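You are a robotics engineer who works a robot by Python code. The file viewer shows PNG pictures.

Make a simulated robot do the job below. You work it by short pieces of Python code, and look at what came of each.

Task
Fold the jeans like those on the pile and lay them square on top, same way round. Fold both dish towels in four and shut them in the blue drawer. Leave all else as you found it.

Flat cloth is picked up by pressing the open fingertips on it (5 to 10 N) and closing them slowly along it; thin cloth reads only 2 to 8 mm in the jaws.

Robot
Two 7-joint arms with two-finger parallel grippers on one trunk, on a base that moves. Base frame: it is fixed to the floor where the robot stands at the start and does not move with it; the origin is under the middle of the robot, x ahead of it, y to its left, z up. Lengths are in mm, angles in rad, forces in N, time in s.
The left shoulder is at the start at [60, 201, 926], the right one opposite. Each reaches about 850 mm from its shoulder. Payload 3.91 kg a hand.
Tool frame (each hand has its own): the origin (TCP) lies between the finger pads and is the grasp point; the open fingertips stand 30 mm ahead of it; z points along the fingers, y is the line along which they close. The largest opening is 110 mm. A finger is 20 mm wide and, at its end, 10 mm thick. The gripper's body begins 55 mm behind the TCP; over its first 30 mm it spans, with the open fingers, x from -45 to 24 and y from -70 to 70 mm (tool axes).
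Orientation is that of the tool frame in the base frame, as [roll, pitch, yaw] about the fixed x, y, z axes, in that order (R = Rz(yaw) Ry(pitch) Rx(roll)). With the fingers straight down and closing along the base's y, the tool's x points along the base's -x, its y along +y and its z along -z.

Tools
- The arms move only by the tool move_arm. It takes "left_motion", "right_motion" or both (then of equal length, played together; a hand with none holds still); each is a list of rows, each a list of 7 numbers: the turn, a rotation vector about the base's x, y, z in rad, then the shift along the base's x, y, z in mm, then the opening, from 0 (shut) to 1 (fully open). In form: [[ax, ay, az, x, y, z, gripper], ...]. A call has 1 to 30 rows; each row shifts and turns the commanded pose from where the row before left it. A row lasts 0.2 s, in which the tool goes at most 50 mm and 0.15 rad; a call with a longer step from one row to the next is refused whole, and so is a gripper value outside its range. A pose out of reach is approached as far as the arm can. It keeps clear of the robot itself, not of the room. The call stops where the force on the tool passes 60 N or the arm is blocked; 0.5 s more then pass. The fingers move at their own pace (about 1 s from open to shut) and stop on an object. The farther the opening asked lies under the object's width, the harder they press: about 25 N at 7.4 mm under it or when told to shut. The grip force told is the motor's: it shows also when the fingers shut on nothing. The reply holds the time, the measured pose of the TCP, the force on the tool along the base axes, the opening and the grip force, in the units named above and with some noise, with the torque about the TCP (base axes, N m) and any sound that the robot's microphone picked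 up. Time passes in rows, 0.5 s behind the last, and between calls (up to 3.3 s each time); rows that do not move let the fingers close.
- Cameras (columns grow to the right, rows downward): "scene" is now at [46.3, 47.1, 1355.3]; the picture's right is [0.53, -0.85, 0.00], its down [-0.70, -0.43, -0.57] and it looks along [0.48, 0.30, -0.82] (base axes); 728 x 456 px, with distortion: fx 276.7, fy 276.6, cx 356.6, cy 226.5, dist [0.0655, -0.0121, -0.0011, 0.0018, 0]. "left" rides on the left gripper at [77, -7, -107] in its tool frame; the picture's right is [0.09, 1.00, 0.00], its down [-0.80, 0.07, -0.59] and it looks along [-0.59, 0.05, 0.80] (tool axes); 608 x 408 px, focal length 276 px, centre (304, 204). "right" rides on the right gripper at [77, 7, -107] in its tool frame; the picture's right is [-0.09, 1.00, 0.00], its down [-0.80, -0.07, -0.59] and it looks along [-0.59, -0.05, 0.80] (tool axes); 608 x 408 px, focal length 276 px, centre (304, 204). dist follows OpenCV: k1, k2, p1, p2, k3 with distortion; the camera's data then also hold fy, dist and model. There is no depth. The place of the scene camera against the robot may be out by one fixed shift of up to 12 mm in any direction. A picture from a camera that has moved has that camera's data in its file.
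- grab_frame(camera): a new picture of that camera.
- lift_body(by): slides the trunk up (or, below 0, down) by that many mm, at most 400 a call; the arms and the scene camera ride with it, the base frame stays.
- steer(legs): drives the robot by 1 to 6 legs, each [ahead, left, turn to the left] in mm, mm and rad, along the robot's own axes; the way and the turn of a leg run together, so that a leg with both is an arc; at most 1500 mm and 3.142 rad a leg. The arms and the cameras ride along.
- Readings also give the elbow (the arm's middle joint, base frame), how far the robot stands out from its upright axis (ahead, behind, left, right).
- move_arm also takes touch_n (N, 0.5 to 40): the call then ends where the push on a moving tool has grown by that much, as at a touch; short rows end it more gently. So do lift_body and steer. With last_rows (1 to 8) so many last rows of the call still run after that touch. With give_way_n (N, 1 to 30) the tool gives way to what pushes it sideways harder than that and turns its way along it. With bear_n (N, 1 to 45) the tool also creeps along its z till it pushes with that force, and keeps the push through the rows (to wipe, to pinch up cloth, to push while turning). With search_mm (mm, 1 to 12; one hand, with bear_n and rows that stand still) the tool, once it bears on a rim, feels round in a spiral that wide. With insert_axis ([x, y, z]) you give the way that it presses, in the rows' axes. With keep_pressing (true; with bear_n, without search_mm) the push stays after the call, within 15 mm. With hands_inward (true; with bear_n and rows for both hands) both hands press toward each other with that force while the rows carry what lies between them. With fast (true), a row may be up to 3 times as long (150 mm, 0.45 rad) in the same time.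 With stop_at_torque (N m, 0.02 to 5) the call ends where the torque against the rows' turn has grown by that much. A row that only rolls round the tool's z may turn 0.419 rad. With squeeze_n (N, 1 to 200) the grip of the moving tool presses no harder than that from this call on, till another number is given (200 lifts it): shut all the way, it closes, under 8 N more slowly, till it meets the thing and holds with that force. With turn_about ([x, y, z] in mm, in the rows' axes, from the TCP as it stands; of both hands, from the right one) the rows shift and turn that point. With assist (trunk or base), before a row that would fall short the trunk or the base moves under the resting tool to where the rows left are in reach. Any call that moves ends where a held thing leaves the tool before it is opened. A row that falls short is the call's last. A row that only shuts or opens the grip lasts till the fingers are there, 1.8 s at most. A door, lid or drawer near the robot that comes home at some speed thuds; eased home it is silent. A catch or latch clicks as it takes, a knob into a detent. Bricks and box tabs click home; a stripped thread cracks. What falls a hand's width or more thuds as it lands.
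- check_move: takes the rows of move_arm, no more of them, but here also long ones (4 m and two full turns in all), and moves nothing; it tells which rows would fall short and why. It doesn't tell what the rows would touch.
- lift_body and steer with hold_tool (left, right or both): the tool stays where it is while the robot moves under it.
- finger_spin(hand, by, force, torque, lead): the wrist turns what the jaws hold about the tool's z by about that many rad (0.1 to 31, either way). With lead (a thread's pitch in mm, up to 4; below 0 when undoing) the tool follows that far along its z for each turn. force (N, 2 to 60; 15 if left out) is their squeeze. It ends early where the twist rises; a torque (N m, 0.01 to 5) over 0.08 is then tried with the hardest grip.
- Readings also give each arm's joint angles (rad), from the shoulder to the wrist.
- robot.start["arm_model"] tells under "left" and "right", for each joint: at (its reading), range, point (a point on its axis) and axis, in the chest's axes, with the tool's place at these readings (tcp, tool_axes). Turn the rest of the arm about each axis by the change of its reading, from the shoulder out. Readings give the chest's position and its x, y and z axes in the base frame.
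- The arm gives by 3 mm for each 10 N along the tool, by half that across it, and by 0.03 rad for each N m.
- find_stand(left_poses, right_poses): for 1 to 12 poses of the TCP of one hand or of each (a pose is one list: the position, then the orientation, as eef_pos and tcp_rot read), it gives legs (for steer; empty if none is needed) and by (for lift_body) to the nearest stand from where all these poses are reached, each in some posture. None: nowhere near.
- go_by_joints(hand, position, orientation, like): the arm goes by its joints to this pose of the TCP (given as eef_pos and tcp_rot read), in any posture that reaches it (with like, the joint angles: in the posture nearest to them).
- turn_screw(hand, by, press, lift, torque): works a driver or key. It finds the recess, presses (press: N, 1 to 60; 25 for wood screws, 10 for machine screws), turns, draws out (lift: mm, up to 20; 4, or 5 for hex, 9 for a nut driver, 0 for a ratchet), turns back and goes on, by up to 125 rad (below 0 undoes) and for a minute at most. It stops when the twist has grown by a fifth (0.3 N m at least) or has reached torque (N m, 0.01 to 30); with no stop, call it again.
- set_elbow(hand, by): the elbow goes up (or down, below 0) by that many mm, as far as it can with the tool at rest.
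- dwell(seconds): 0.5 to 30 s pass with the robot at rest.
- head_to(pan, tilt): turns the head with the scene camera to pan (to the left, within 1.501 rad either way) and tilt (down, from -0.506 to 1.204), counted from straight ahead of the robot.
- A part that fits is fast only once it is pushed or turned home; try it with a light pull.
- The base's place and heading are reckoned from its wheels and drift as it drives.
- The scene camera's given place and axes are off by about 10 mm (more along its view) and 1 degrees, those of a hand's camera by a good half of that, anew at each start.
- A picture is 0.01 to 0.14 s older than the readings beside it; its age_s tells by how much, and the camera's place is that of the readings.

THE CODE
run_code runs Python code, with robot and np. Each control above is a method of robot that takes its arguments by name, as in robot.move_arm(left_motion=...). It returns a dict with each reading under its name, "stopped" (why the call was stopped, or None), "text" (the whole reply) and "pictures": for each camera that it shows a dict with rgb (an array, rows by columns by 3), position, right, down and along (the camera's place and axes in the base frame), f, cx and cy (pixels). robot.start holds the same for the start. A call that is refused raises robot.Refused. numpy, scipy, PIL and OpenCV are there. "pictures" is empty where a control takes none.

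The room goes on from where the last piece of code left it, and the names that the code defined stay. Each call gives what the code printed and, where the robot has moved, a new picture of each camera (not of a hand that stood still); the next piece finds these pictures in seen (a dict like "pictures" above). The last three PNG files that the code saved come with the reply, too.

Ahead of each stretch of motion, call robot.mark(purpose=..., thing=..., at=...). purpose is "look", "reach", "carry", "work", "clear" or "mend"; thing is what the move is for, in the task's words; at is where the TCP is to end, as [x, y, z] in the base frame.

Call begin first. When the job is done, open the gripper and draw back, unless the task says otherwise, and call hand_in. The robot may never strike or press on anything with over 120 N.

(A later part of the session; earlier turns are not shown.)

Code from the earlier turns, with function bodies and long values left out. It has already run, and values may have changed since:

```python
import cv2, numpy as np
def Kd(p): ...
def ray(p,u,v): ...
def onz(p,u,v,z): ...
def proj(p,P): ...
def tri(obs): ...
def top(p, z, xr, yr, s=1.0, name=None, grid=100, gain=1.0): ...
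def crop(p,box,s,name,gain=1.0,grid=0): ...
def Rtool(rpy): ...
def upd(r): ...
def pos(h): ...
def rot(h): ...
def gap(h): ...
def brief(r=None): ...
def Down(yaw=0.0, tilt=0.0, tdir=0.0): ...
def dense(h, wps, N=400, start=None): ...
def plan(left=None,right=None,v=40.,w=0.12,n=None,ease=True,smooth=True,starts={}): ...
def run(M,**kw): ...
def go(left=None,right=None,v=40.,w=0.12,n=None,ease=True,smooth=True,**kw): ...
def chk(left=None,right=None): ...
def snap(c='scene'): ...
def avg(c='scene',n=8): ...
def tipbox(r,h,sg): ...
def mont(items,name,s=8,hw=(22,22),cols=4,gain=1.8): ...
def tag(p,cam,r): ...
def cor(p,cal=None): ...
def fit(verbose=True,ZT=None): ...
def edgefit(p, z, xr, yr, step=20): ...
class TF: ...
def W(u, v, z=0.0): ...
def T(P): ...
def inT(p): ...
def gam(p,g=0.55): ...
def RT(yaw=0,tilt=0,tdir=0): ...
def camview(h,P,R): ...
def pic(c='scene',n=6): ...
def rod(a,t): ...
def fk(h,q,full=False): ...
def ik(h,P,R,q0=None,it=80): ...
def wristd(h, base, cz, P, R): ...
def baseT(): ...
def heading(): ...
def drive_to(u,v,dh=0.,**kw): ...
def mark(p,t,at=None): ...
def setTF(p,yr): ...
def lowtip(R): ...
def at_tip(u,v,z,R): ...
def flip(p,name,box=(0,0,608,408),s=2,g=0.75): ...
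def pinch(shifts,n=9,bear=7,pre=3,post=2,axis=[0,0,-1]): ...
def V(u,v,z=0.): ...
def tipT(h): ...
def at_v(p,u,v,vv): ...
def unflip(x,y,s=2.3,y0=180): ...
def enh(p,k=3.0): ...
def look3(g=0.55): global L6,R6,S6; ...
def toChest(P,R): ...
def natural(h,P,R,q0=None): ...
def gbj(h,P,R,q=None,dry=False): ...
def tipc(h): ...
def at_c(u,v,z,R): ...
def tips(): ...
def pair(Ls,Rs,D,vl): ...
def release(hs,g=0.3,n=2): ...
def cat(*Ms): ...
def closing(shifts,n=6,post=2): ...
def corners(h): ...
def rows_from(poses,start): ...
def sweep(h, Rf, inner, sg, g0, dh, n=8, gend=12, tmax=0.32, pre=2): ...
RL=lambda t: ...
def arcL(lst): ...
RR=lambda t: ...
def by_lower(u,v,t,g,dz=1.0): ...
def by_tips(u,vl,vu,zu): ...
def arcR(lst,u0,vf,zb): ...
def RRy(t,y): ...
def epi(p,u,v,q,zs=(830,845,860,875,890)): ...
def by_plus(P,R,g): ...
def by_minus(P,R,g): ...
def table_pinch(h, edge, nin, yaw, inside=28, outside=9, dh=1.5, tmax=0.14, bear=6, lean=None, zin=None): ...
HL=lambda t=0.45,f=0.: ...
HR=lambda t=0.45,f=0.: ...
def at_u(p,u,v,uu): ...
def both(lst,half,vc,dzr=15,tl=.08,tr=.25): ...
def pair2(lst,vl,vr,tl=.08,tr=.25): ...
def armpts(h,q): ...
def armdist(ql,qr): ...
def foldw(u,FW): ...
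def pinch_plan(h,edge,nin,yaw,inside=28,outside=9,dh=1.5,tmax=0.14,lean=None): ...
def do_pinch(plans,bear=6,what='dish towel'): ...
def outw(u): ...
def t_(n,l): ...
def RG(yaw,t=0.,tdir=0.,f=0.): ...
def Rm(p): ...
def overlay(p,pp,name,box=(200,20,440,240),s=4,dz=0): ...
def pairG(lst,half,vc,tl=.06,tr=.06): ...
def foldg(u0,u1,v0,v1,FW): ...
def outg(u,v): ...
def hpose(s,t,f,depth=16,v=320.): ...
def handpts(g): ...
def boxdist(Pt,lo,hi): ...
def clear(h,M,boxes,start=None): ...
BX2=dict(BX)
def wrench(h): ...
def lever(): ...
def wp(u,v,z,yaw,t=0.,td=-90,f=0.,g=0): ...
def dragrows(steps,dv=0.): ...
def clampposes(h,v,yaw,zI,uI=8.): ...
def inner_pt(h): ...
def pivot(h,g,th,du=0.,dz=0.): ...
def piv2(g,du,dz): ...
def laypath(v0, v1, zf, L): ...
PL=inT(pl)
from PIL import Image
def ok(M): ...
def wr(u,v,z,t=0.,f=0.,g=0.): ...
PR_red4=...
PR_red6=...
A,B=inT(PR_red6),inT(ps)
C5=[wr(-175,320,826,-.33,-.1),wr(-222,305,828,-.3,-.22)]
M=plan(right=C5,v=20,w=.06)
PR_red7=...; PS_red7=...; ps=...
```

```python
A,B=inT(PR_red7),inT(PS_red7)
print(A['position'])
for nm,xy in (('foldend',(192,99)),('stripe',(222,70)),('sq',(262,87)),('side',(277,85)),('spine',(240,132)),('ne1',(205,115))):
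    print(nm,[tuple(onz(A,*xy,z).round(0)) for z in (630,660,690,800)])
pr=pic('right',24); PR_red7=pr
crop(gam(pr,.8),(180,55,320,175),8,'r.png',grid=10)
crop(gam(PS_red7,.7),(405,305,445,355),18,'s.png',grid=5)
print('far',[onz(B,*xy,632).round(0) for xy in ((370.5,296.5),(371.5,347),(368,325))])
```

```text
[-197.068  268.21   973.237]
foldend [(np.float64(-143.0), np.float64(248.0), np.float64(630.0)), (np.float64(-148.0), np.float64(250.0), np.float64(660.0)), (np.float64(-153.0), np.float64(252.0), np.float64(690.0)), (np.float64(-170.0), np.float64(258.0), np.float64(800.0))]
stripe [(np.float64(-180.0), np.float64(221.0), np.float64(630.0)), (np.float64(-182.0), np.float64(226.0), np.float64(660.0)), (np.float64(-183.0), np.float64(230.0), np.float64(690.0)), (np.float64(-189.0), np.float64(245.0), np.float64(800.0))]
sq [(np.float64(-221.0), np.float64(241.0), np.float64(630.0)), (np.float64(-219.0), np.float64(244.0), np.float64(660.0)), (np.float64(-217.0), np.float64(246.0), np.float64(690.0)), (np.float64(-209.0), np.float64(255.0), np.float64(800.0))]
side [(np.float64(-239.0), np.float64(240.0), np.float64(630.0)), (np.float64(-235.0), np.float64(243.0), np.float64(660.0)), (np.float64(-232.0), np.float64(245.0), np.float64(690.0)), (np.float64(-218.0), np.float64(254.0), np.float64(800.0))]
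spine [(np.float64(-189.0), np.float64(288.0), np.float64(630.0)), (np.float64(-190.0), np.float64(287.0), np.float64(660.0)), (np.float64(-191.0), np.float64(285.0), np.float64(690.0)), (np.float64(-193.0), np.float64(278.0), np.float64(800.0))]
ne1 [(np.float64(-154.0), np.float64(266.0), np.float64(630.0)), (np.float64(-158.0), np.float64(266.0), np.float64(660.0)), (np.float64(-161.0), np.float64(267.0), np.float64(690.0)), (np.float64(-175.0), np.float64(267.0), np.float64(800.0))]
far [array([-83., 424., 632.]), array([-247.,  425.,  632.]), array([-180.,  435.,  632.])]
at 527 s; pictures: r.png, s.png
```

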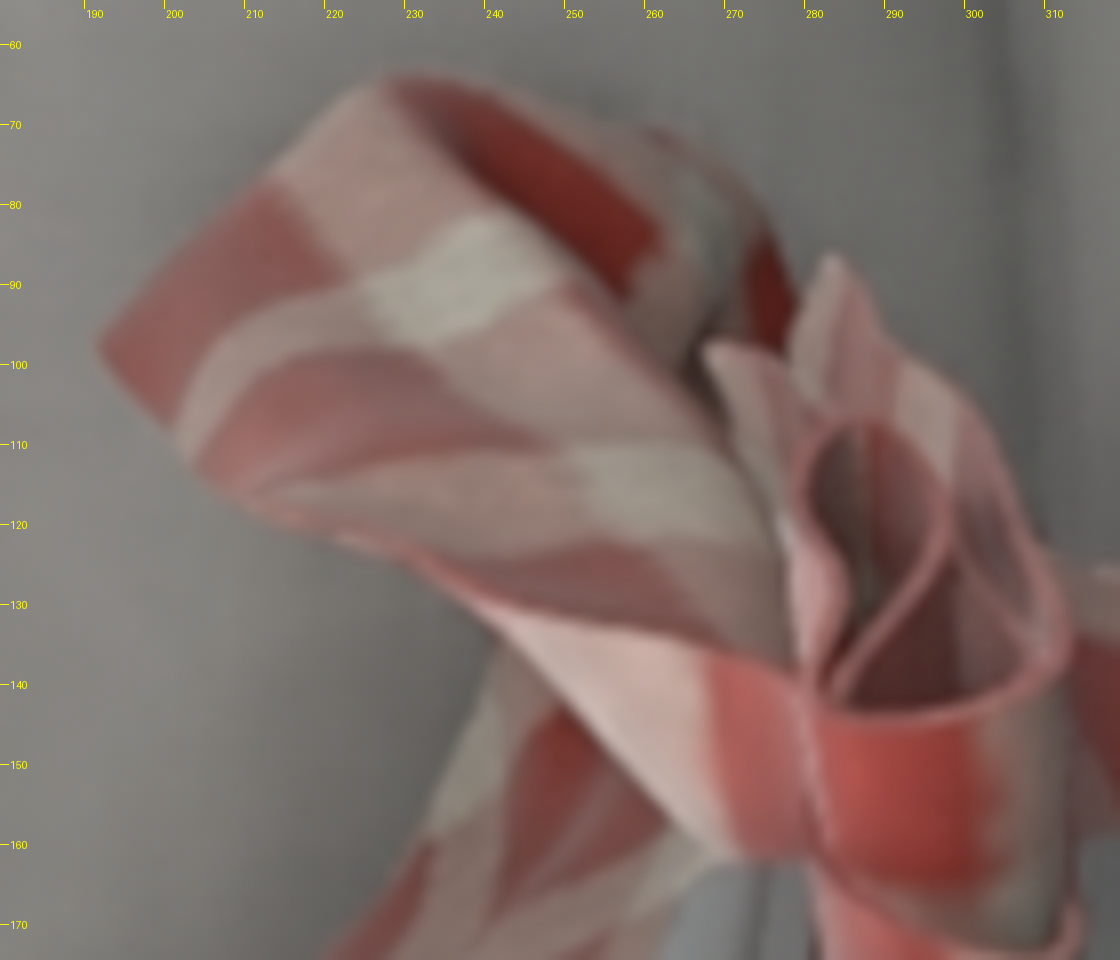

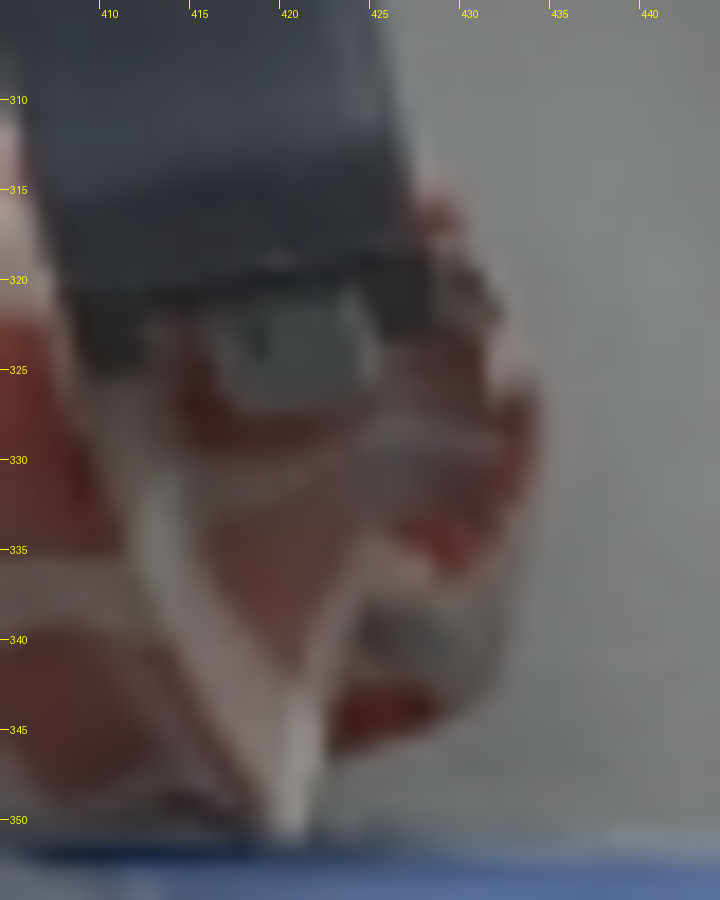

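```python
C6=[wr(-195,272,795,-.27,-.12),wr(-160,243,752,-.2,0)]
M=plan(right=C6,v=20,w=.06)
print(len(M['right_motion']),clear('right',M,BX2))
if ok(M):
    mark('mend','red dish towel',C6[-1][0])
    run(M); print(tipc('right')); brief()
    pr=pic('right',12); ps=pic('scene',12); PR_red8,PS_red8=pr,ps
    crop(gam(pr,.7),(170,0,450,260),4,'r.png',grid=20)
    crop(gam(ps,.7),(320,250,500,370),7,'s.png',grid=10)
```

```text
7 {'slab': np.float64(90.2), 'leg': np.float64(206.4), 'panel': np.float64(75.7), 'bar': np.float64(161.4), 'wallR': np.float64(114.7), 'wallL': np.float64(219.3), 'apron': np.float64(130.2), 'floor': np.float64(122.0), 'chest': np.float64(40.5), 'green': np.float64(33.0)}
every row is in reach
[-159.452  242.897  751.804]
t 528.6 stopped: None | base [-53.2, 527.8, -0.037] chest z 1144.2
  left [289.8, 567.9, 928.1] [3.138, -0.009, -2.314] F [-0.8, -0.7, -0.8] gap 61.8 g 0.1 elb [195.0, 644.0, 1422.0]
  right [278.1, 275.9, 781.2] [-3.136, -0.201, -1.614] F [-0.3, 0.2, 0.1] gap 15.5 g 22.8 elb [300.0, 410.0, 1280.0]
  >> right joints allow a turn about the tool's z of [6.109, -1.396]
at 529 s; pictures: scene, right, r.png, s.png
```

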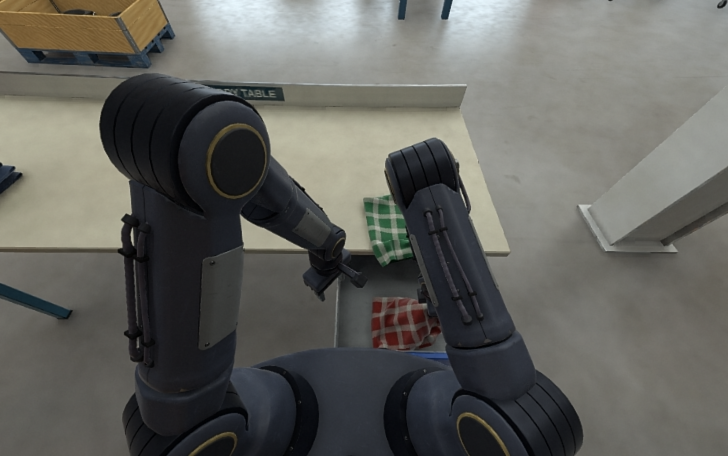

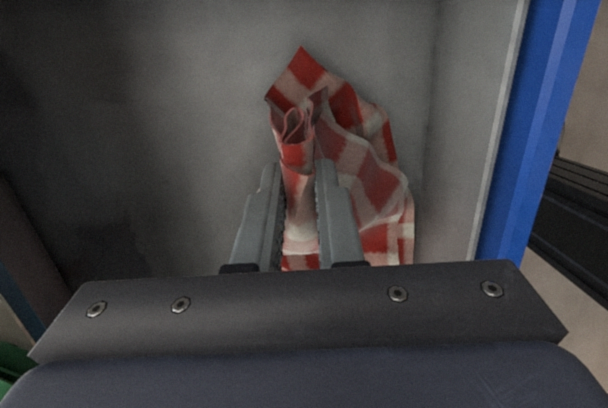

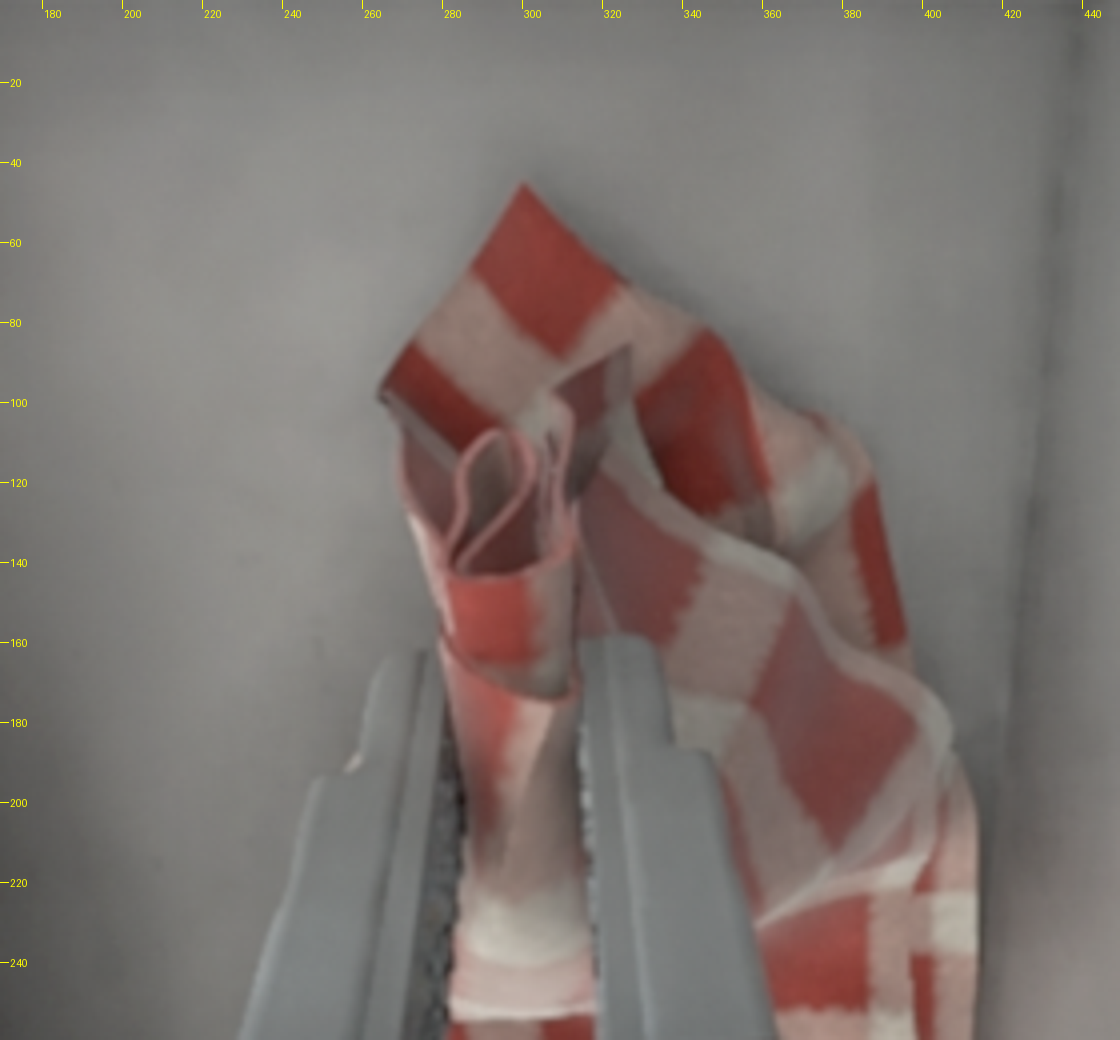

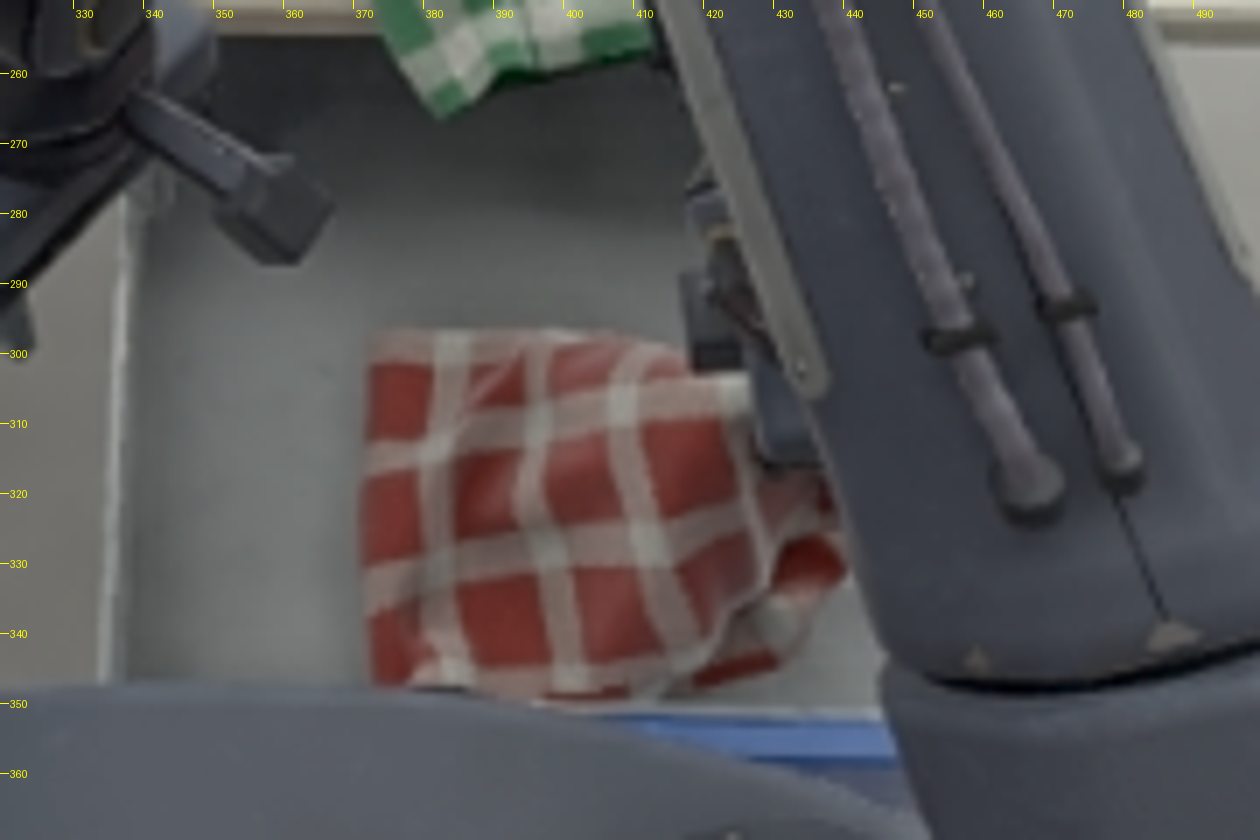

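```python
crop(gam(PL,.7),(200,0,400,200),5.5,'l.png',grid=10)
pr=pic('right',24); PR_red8=pr
crop(gam(pr,.7),(250,30,410,170),7,'r.png',grid=10)
A=inT(pr)
for nm,xy in (('foldend',(300,45)),('s',(325,70)),('ridge',(347,82)),('side',(373,102)),('side2',(388,120)),('side3',(396,160)),('ne',(264,98))):
    print(nm,[onz(A,*xy,z).round(0).tolist() for z in (630,650,680)])
import glob; f=sorted(glob.glob('pics/*')); print(len(f),f[-12:])
```

```text
foldend [[-162.0, 168.0, 630.0], [-163.0, 170.0, 650.0], [-164.0, 173.0, 680.0]]
s [[-182.0, 189.0, 630.0], [-181.0, 189.0, 650.0], [-180.0, 190.0, 680.0]]
ridge [[-201.0, 200.0, 630.0], [-199.0, 199.0, 650.0], [-195.0, 198.0, 680.0]]
side [[-224.0, 218.0, 630.0], [-220.0, 216.0, 650.0], [-214.0, 213.0, 680.0]]
side2 [[-238.0, 235.0, 630.0], [-233.0, 232.0, 650.0], [-225.0, 227.0, 680.0]]
side3 [[-248.0, 273.0, 630.0], [-242.0, 267.0, 650.0], [-233.0, 258.0, 680.0]]
ne [[-126.0, 207.0, 630.0], [-130.0, 206.0, 650.0], [-134.0, 204.0, 680.0]]
3920 ['pics/995_left.json', 'pics/995_left.png', 'pics/995_right.json', 'pics/995_right.png', 'pics/995_scene.json', 'pics/995_scene.png', 'pics/997_left.json', 'pics/997_left.png', 'pics/998_left.json', 'pics/998_left.png', 'pics/999_left.json', 'pics/999_left.png']
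at 529 s; pictures: l.png, r.png
```

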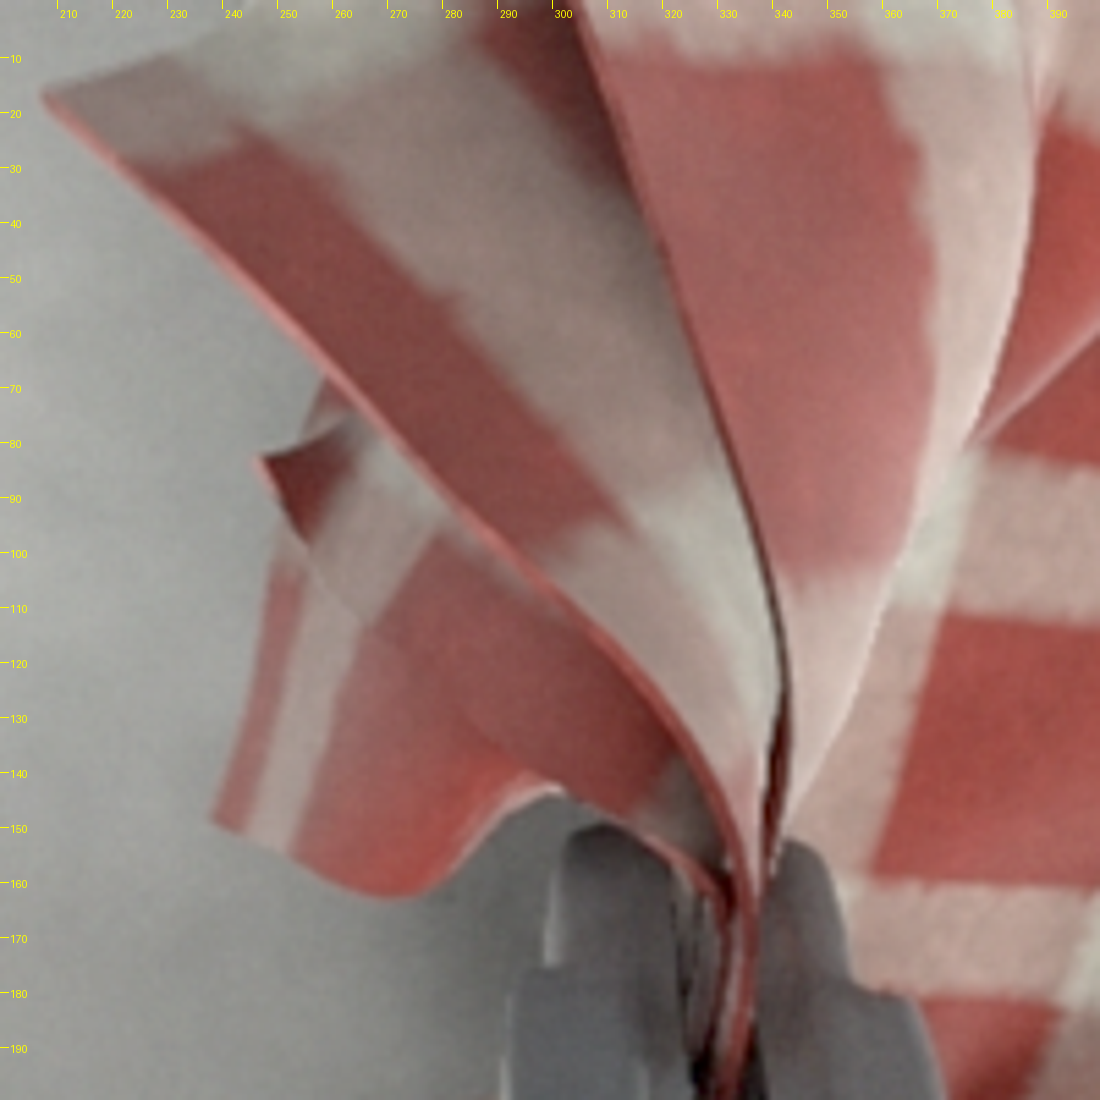

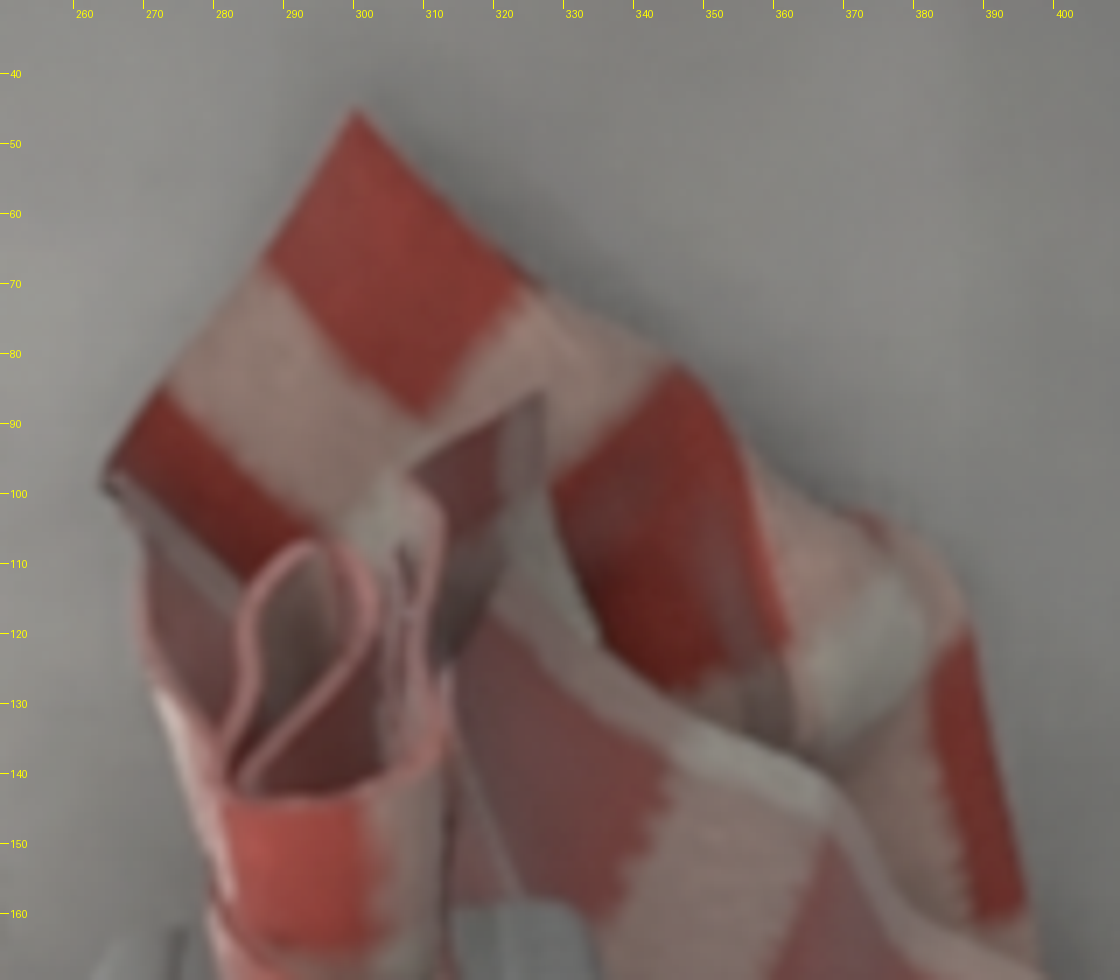

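```python
C7=[wr(-118,222,718,-.16,.08),wr(-75,210,685,-.12,.2),wr(-44,208,664,-.1,.3)]
M=plan(right=C7,v=22,w=.06)
print(len(M['right_motion']),clear('right',M,BX2))
if ok(M):
    mark('mend','red dish towel',C7[-1][0])
    run(M); print(tipc('right')); brief()
    pr=pic('right',12); ps=pic('scene',12); PR_red9,PS_red9=pr,ps
    Image.fromarray(gam(pr,.7)['rgb'].astype('uint8')).resize((1216,816),Image.LANCZOS).save('r.png')
    top(inT(gam(ps,.7)),634,(-290,30),(120,520),3,'s.png',50)
```

```text
8 {'slab': np.float64(7.2), 'leg': np.float64(102.1), 'panel': np.float64(78.1), 'bar': np.float64(165.6), 'wallR': np.float64(49.5), 'wallL': np.float64(238.7), 'apron': np.float64(35.8), 'floor': np.float64(32.1), 'chest': np.float64(95.0), 'green': np.float64(0.0)}
every row is in reach
[-44.576 208.37  664.149]
t 531.0 stopped: None | base [-53.2, 527.8, -0.037] chest z 1144.2
  left [289.7, 567.8, 928.1] [3.138, -0.007, -2.314] F [-0.9, -0.3, -0.7] gap 61.8 g 0.0 elb [195.0, 644.0, 1422.0]
  right [382.6, 233.5, 692.7] [-2.843, -0.092, -1.649] F [-0.4, 0.6, 0.1] gap 15.2 g 22.0 elb [332.0, 395.0, 1168.0]
  >> right joints allow a turn about the tool's z of [6.283, -0.698]
at 531 s; pictures: scene, right, r.png, s.png
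```

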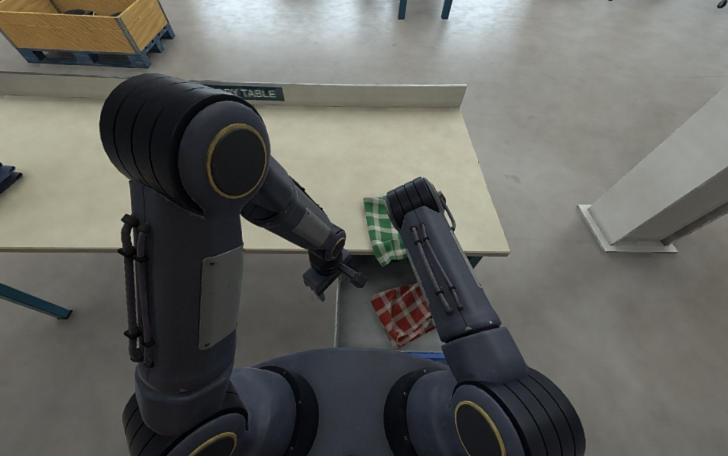

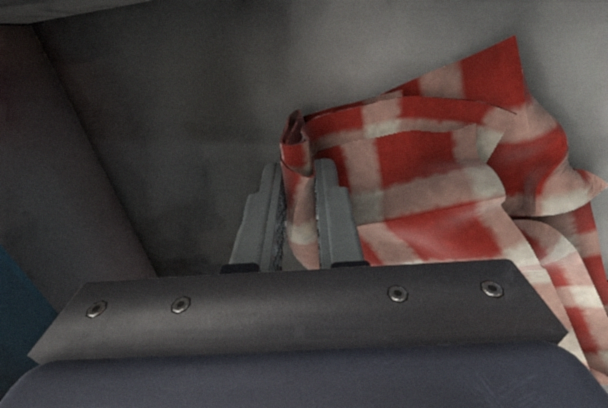

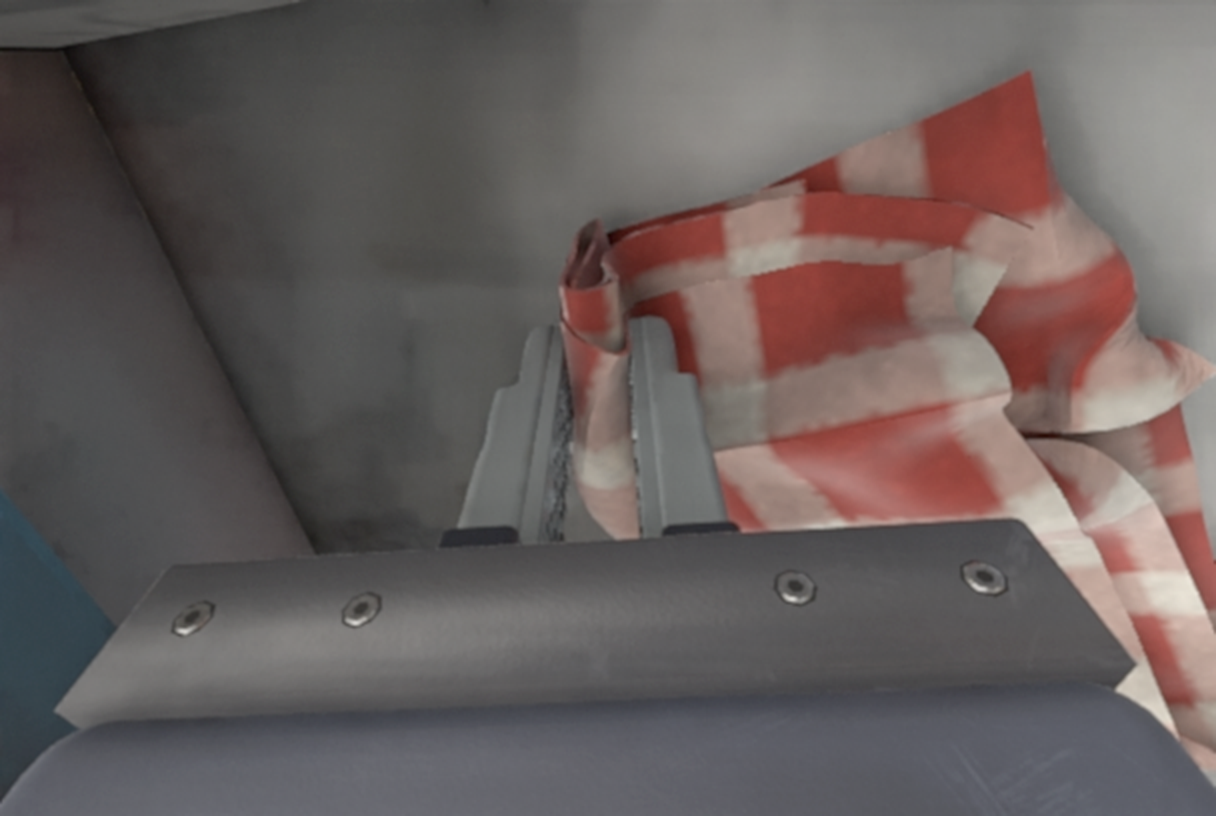

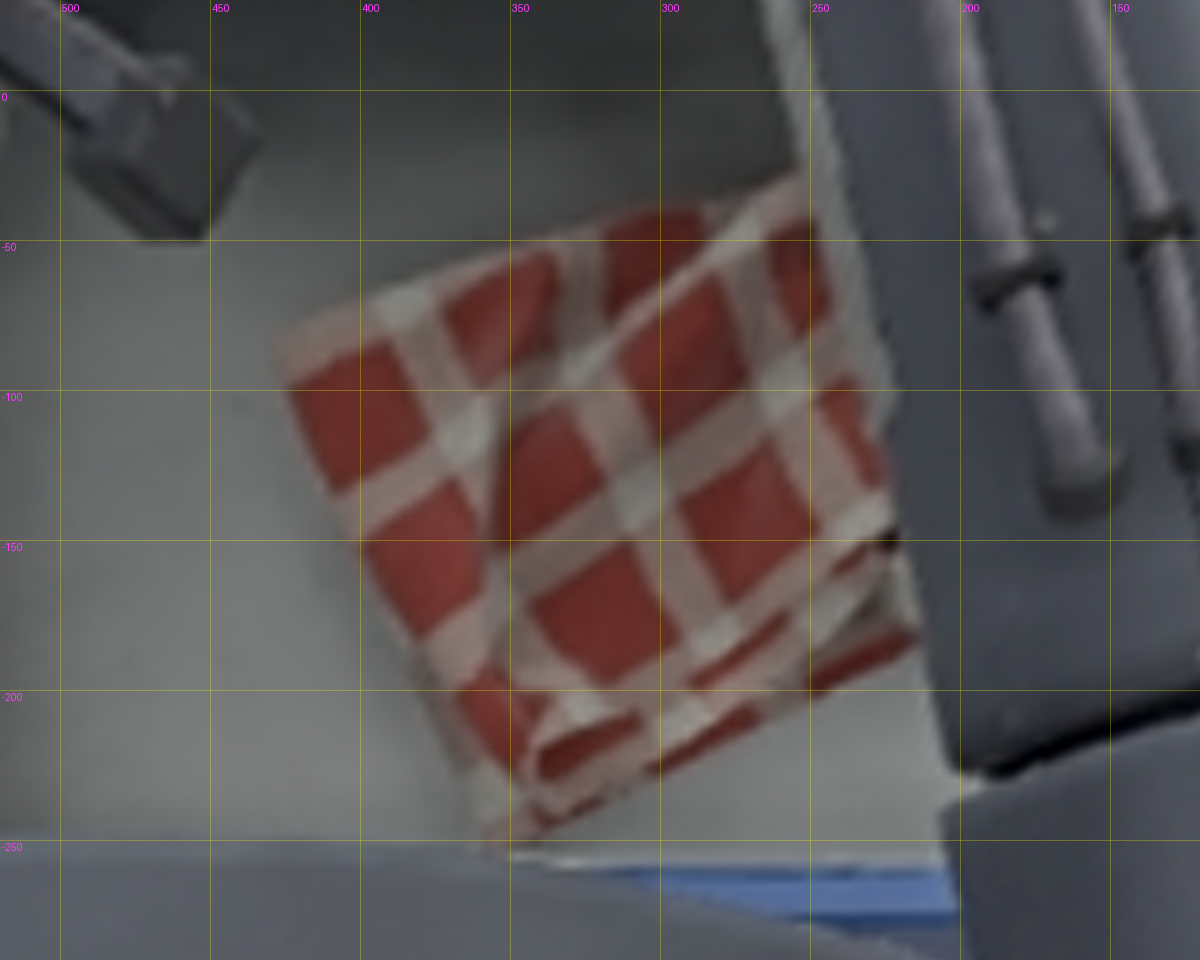

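```python
pr=pic('right',24); PR_red9=pr
A=inT(pr); print(A['position'])
crop(gam(pr,.7),(380,20,608,260),4.6,'r.png',grid=20)
for nm,xy in (('foldend',(515,35)),('f2',(528,97)),('wave',(566,140)),('w2',(572,168)),('tip',(606,185)),('side',(590,203)),('side2',(598,232)),('ne stripe',(460,62)),('ne2',(418,78)),('ne3',(382,94)),('L2 corner',(517,114)),('top corner',(503,131))):
    print(nm,[onz(A,*xy,z).round(0).tolist() for z in (630,645,660)])
top(inT(gam(pr,.7)),632,(-220,20),(110,330),4.5,'s.png',20)
```

```text
[-92.885 143.994 792.602]
foldend [[-139.0, 150.0, 630.0], [-135.0, 150.0, 645.0], [-131.0, 149.0, 660.0]]
f2 [[-151.0, 176.0, 630.0], [-146.0, 173.0, 645.0], [-140.0, 170.0, 660.0]]
wave [[-172.0, 197.0, 630.0], [-165.0, 192.0, 645.0], [-158.0, 187.0, 660.0]]
w2 [[-180.0, 211.0, 630.0], [-172.0, 205.0, 645.0], [-164.0, 199.0, 660.0]]
tip [[-196.0, 220.0, 630.0], [-187.0, 213.0, 645.0], [-177.0, 206.0, 660.0]]
side [[-194.0, 231.0, 630.0], [-184.0, 223.0, 645.0], [-175.0, 215.0, 660.0]]
side2 [[-203.0, 249.0, 630.0], [-193.0, 239.0, 645.0], [-183.0, 229.0, 660.0]]
ne stripe [[-119.0, 159.0, 630.0], [-117.0, 158.0, 645.0], [-114.0, 157.0, 660.0]]
ne2 [[-101.0, 166.0, 630.0], [-101.0, 164.0, 645.0], [-100.0, 162.0, 660.0]]
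ne3 [[-84.0, 173.0, 630.0], [-85.0, 170.0, 645.0], [-86.0, 167.0, 660.0]]
L2 corner [[-149.0, 184.0, 630.0], [-144.0, 180.0, 645.0], [-138.0, 177.0, 660.0]]
top corner [[-145.0, 193.0, 630.0], [-140.0, 188.0, 645.0], [-135.0, 184.0, 660.0]]
at 531 s; pictures: r.png, s.png
```

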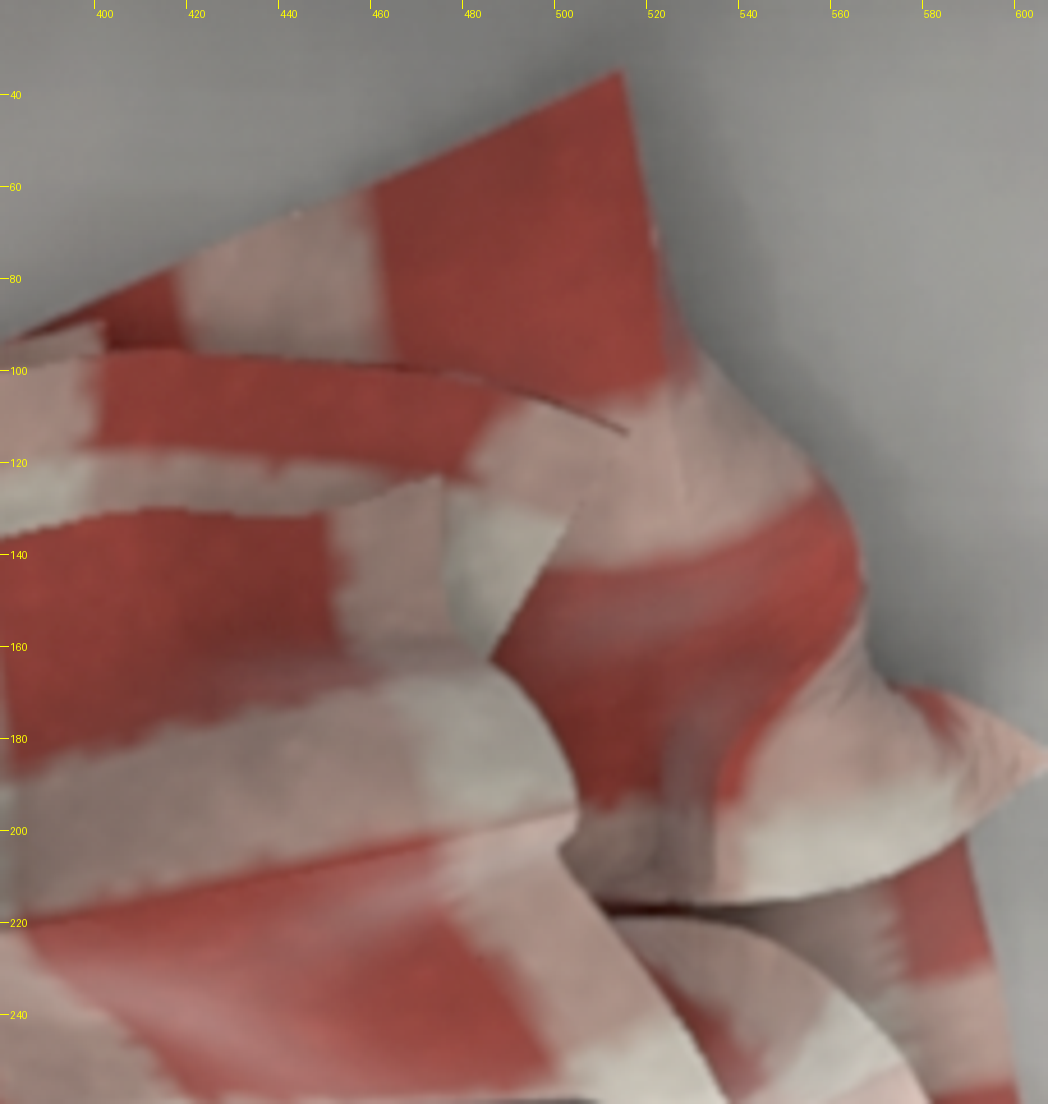

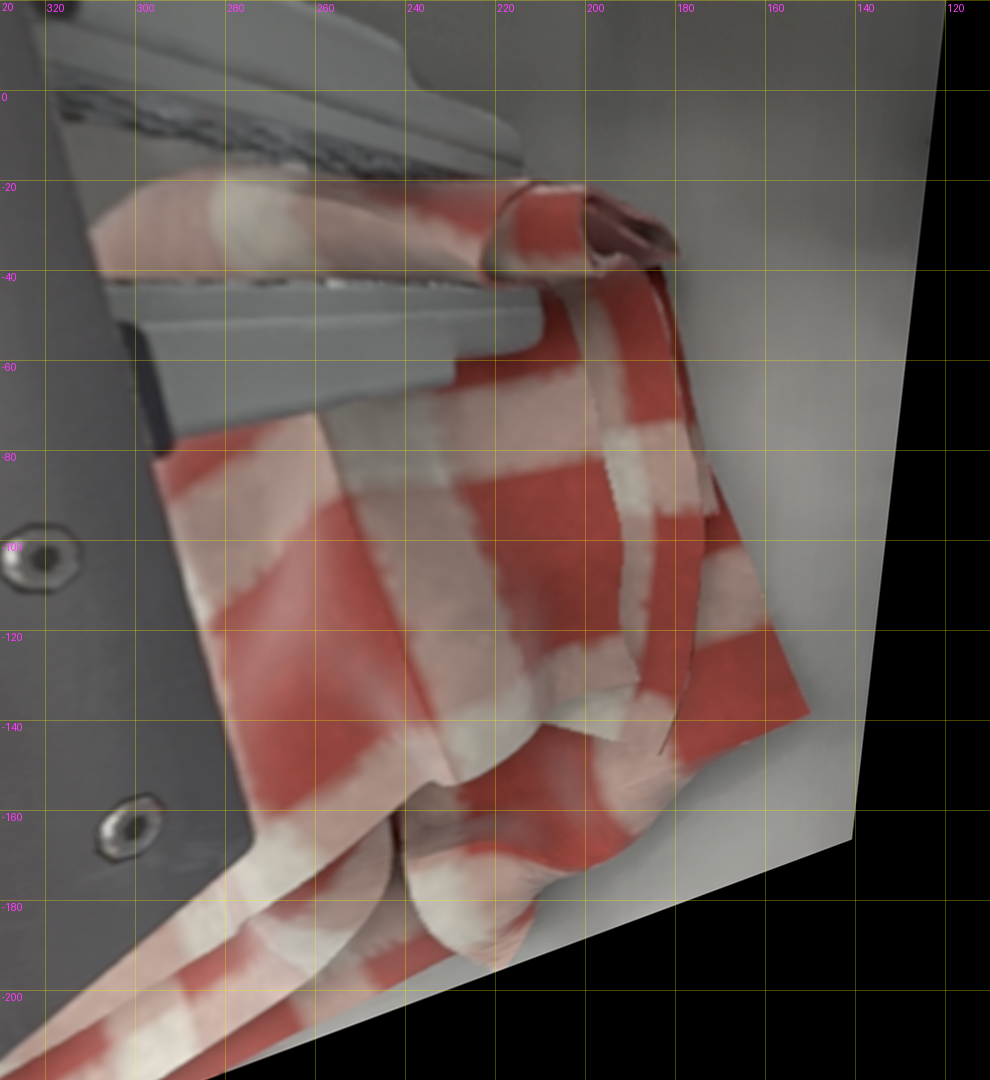

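```python
pr=pic('right',40); PR_red9=pr
a=pr['rgb'].astype(float)
box=(425,22,608,215)
sub=a[box[1]:box[3],box[0]:box[2]]
big=cv2.resize(sub,None,fx=6,fy=6,interpolation=cv2.INTER_CUBIC)
bl=cv2.GaussianBlur(big,(0,0),14)
Image.fromarray(np.clip(big*1.35+1.6*(big-bl),0,255).astype('uint8')).save('r.png')
crop(gam(PR_red4,.6),(340,85,430,135),12,'l.png',grid=10)
crop(gam(PR_red6,.7),(245,35,375,135),9,'s.png',grid=10)
```

```text
at 531 s; pictures: r.png, l.png, s.png
```

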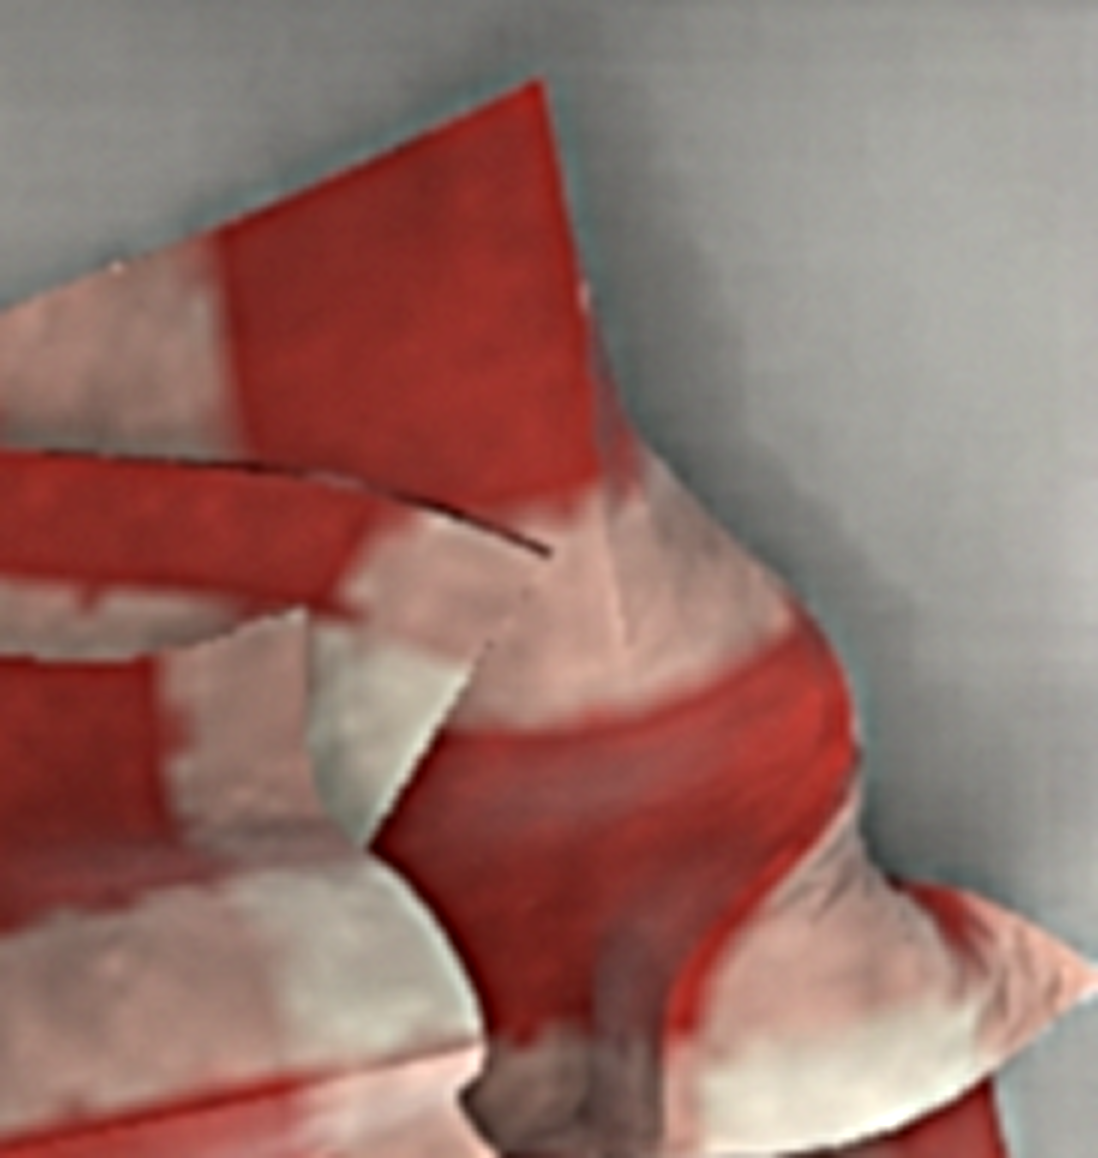

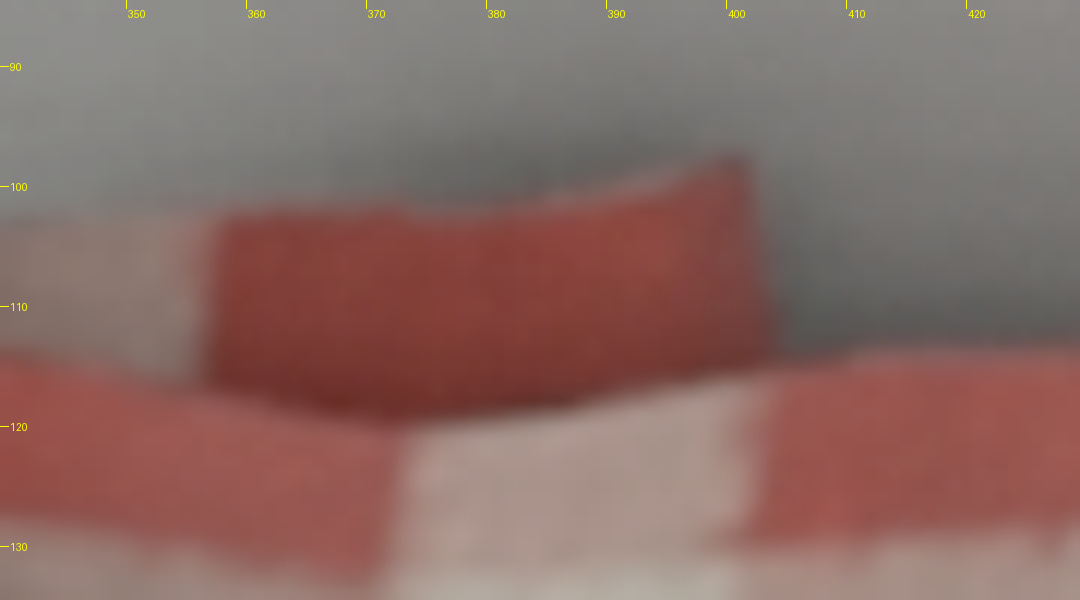

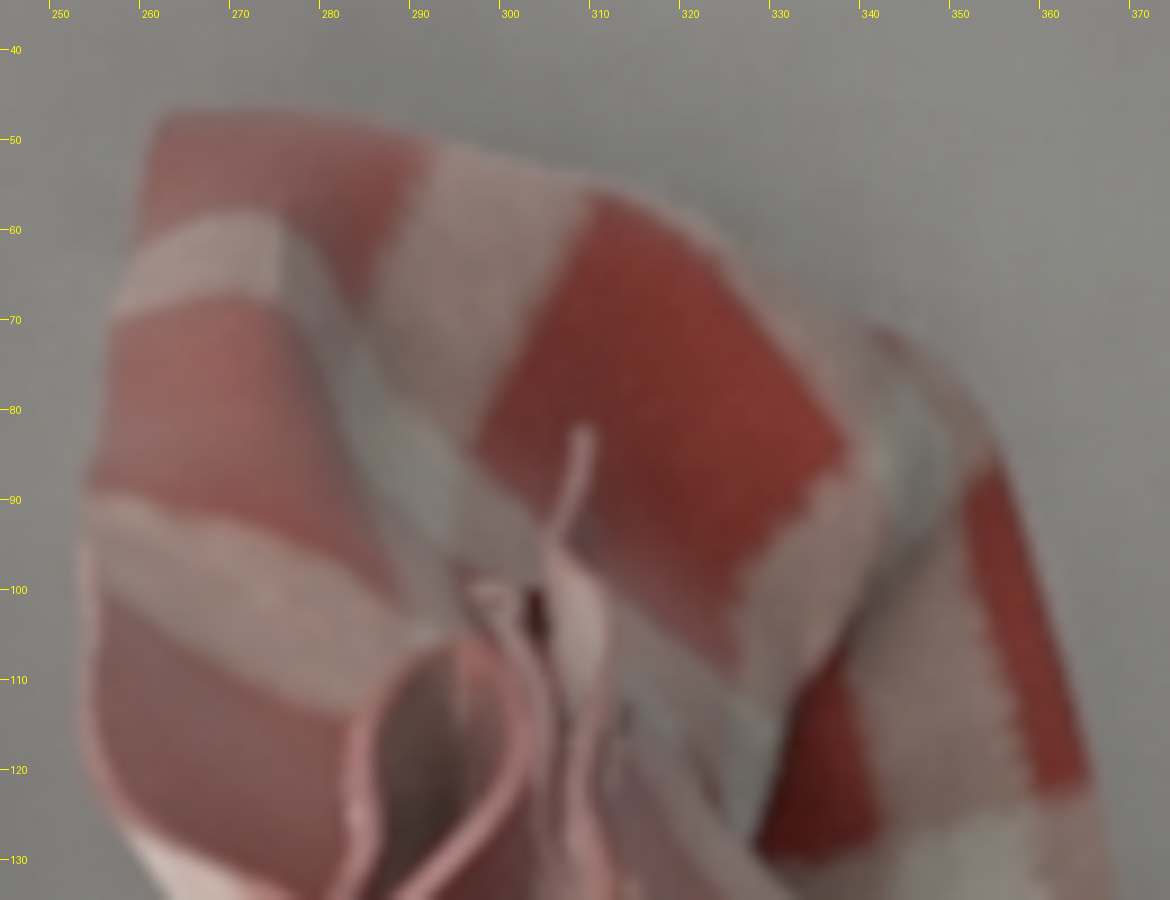

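```python
C8=[wr(-70,214,708,-.12,.2),wr(-120,229,748,-.16,.05),wr(-180,252,774,-.2,-.1),wr(-215,287,797,-.22,-.2)]
M=plan(right=C8,v=26,w=.07)
print(len(M['right_motion']),clear('right',M,BX2))
if ok(M):
    mark('mend','red dish towel',C8[-1][0])
    run(M); print(tipc('right')); brief()
    pr=pic('right',12); ps=pic('scene',12); PR_red10,PS_red10=pr,ps
    crop(gam(pr,.7),(130,0,410,260),4,'r.png',grid=20)
    crop(gam(ps,.7),(350,270,480,365),10,'s.png',grid=10)
```

```text
11 {'slab': np.float64(6.6), 'leg': np.float64(106.1), 'panel': np.float64(62.4), 'bar': np.float64(149.0), 'wallR': np.float64(63.0), 'wallL': np.float64(218.4), 'apron': np.float64(38.7), 'floor': np.float64(44.1), 'chest': np.float64(45.5), 'green': np.float64(0.0)}
every row is in reach
[-214.935  286.87   797.978]
t 533.6 stopped: None | base [-53.2, 527.8, -0.037] chest z 1144.2
  left [289.8, 567.8, 928.1] [3.138, -0.009, -2.314] F [-0.7, -0.4, -0.8] gap 61.8 g 0.1 elb [195.0, 644.0, 1422.0]
  right [230.6, 322.6, 826.7] [2.939, -0.213, -1.567] F [-0.4, 0.5, -0.6] gap 15.4 g 21.7 elb [280.0, 355.0, 1335.0]
  >> right joints allow a turn about the tool's z of [4.189, -2.793]
at 536 s; pictures: scene, right, r.png, s.png
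```

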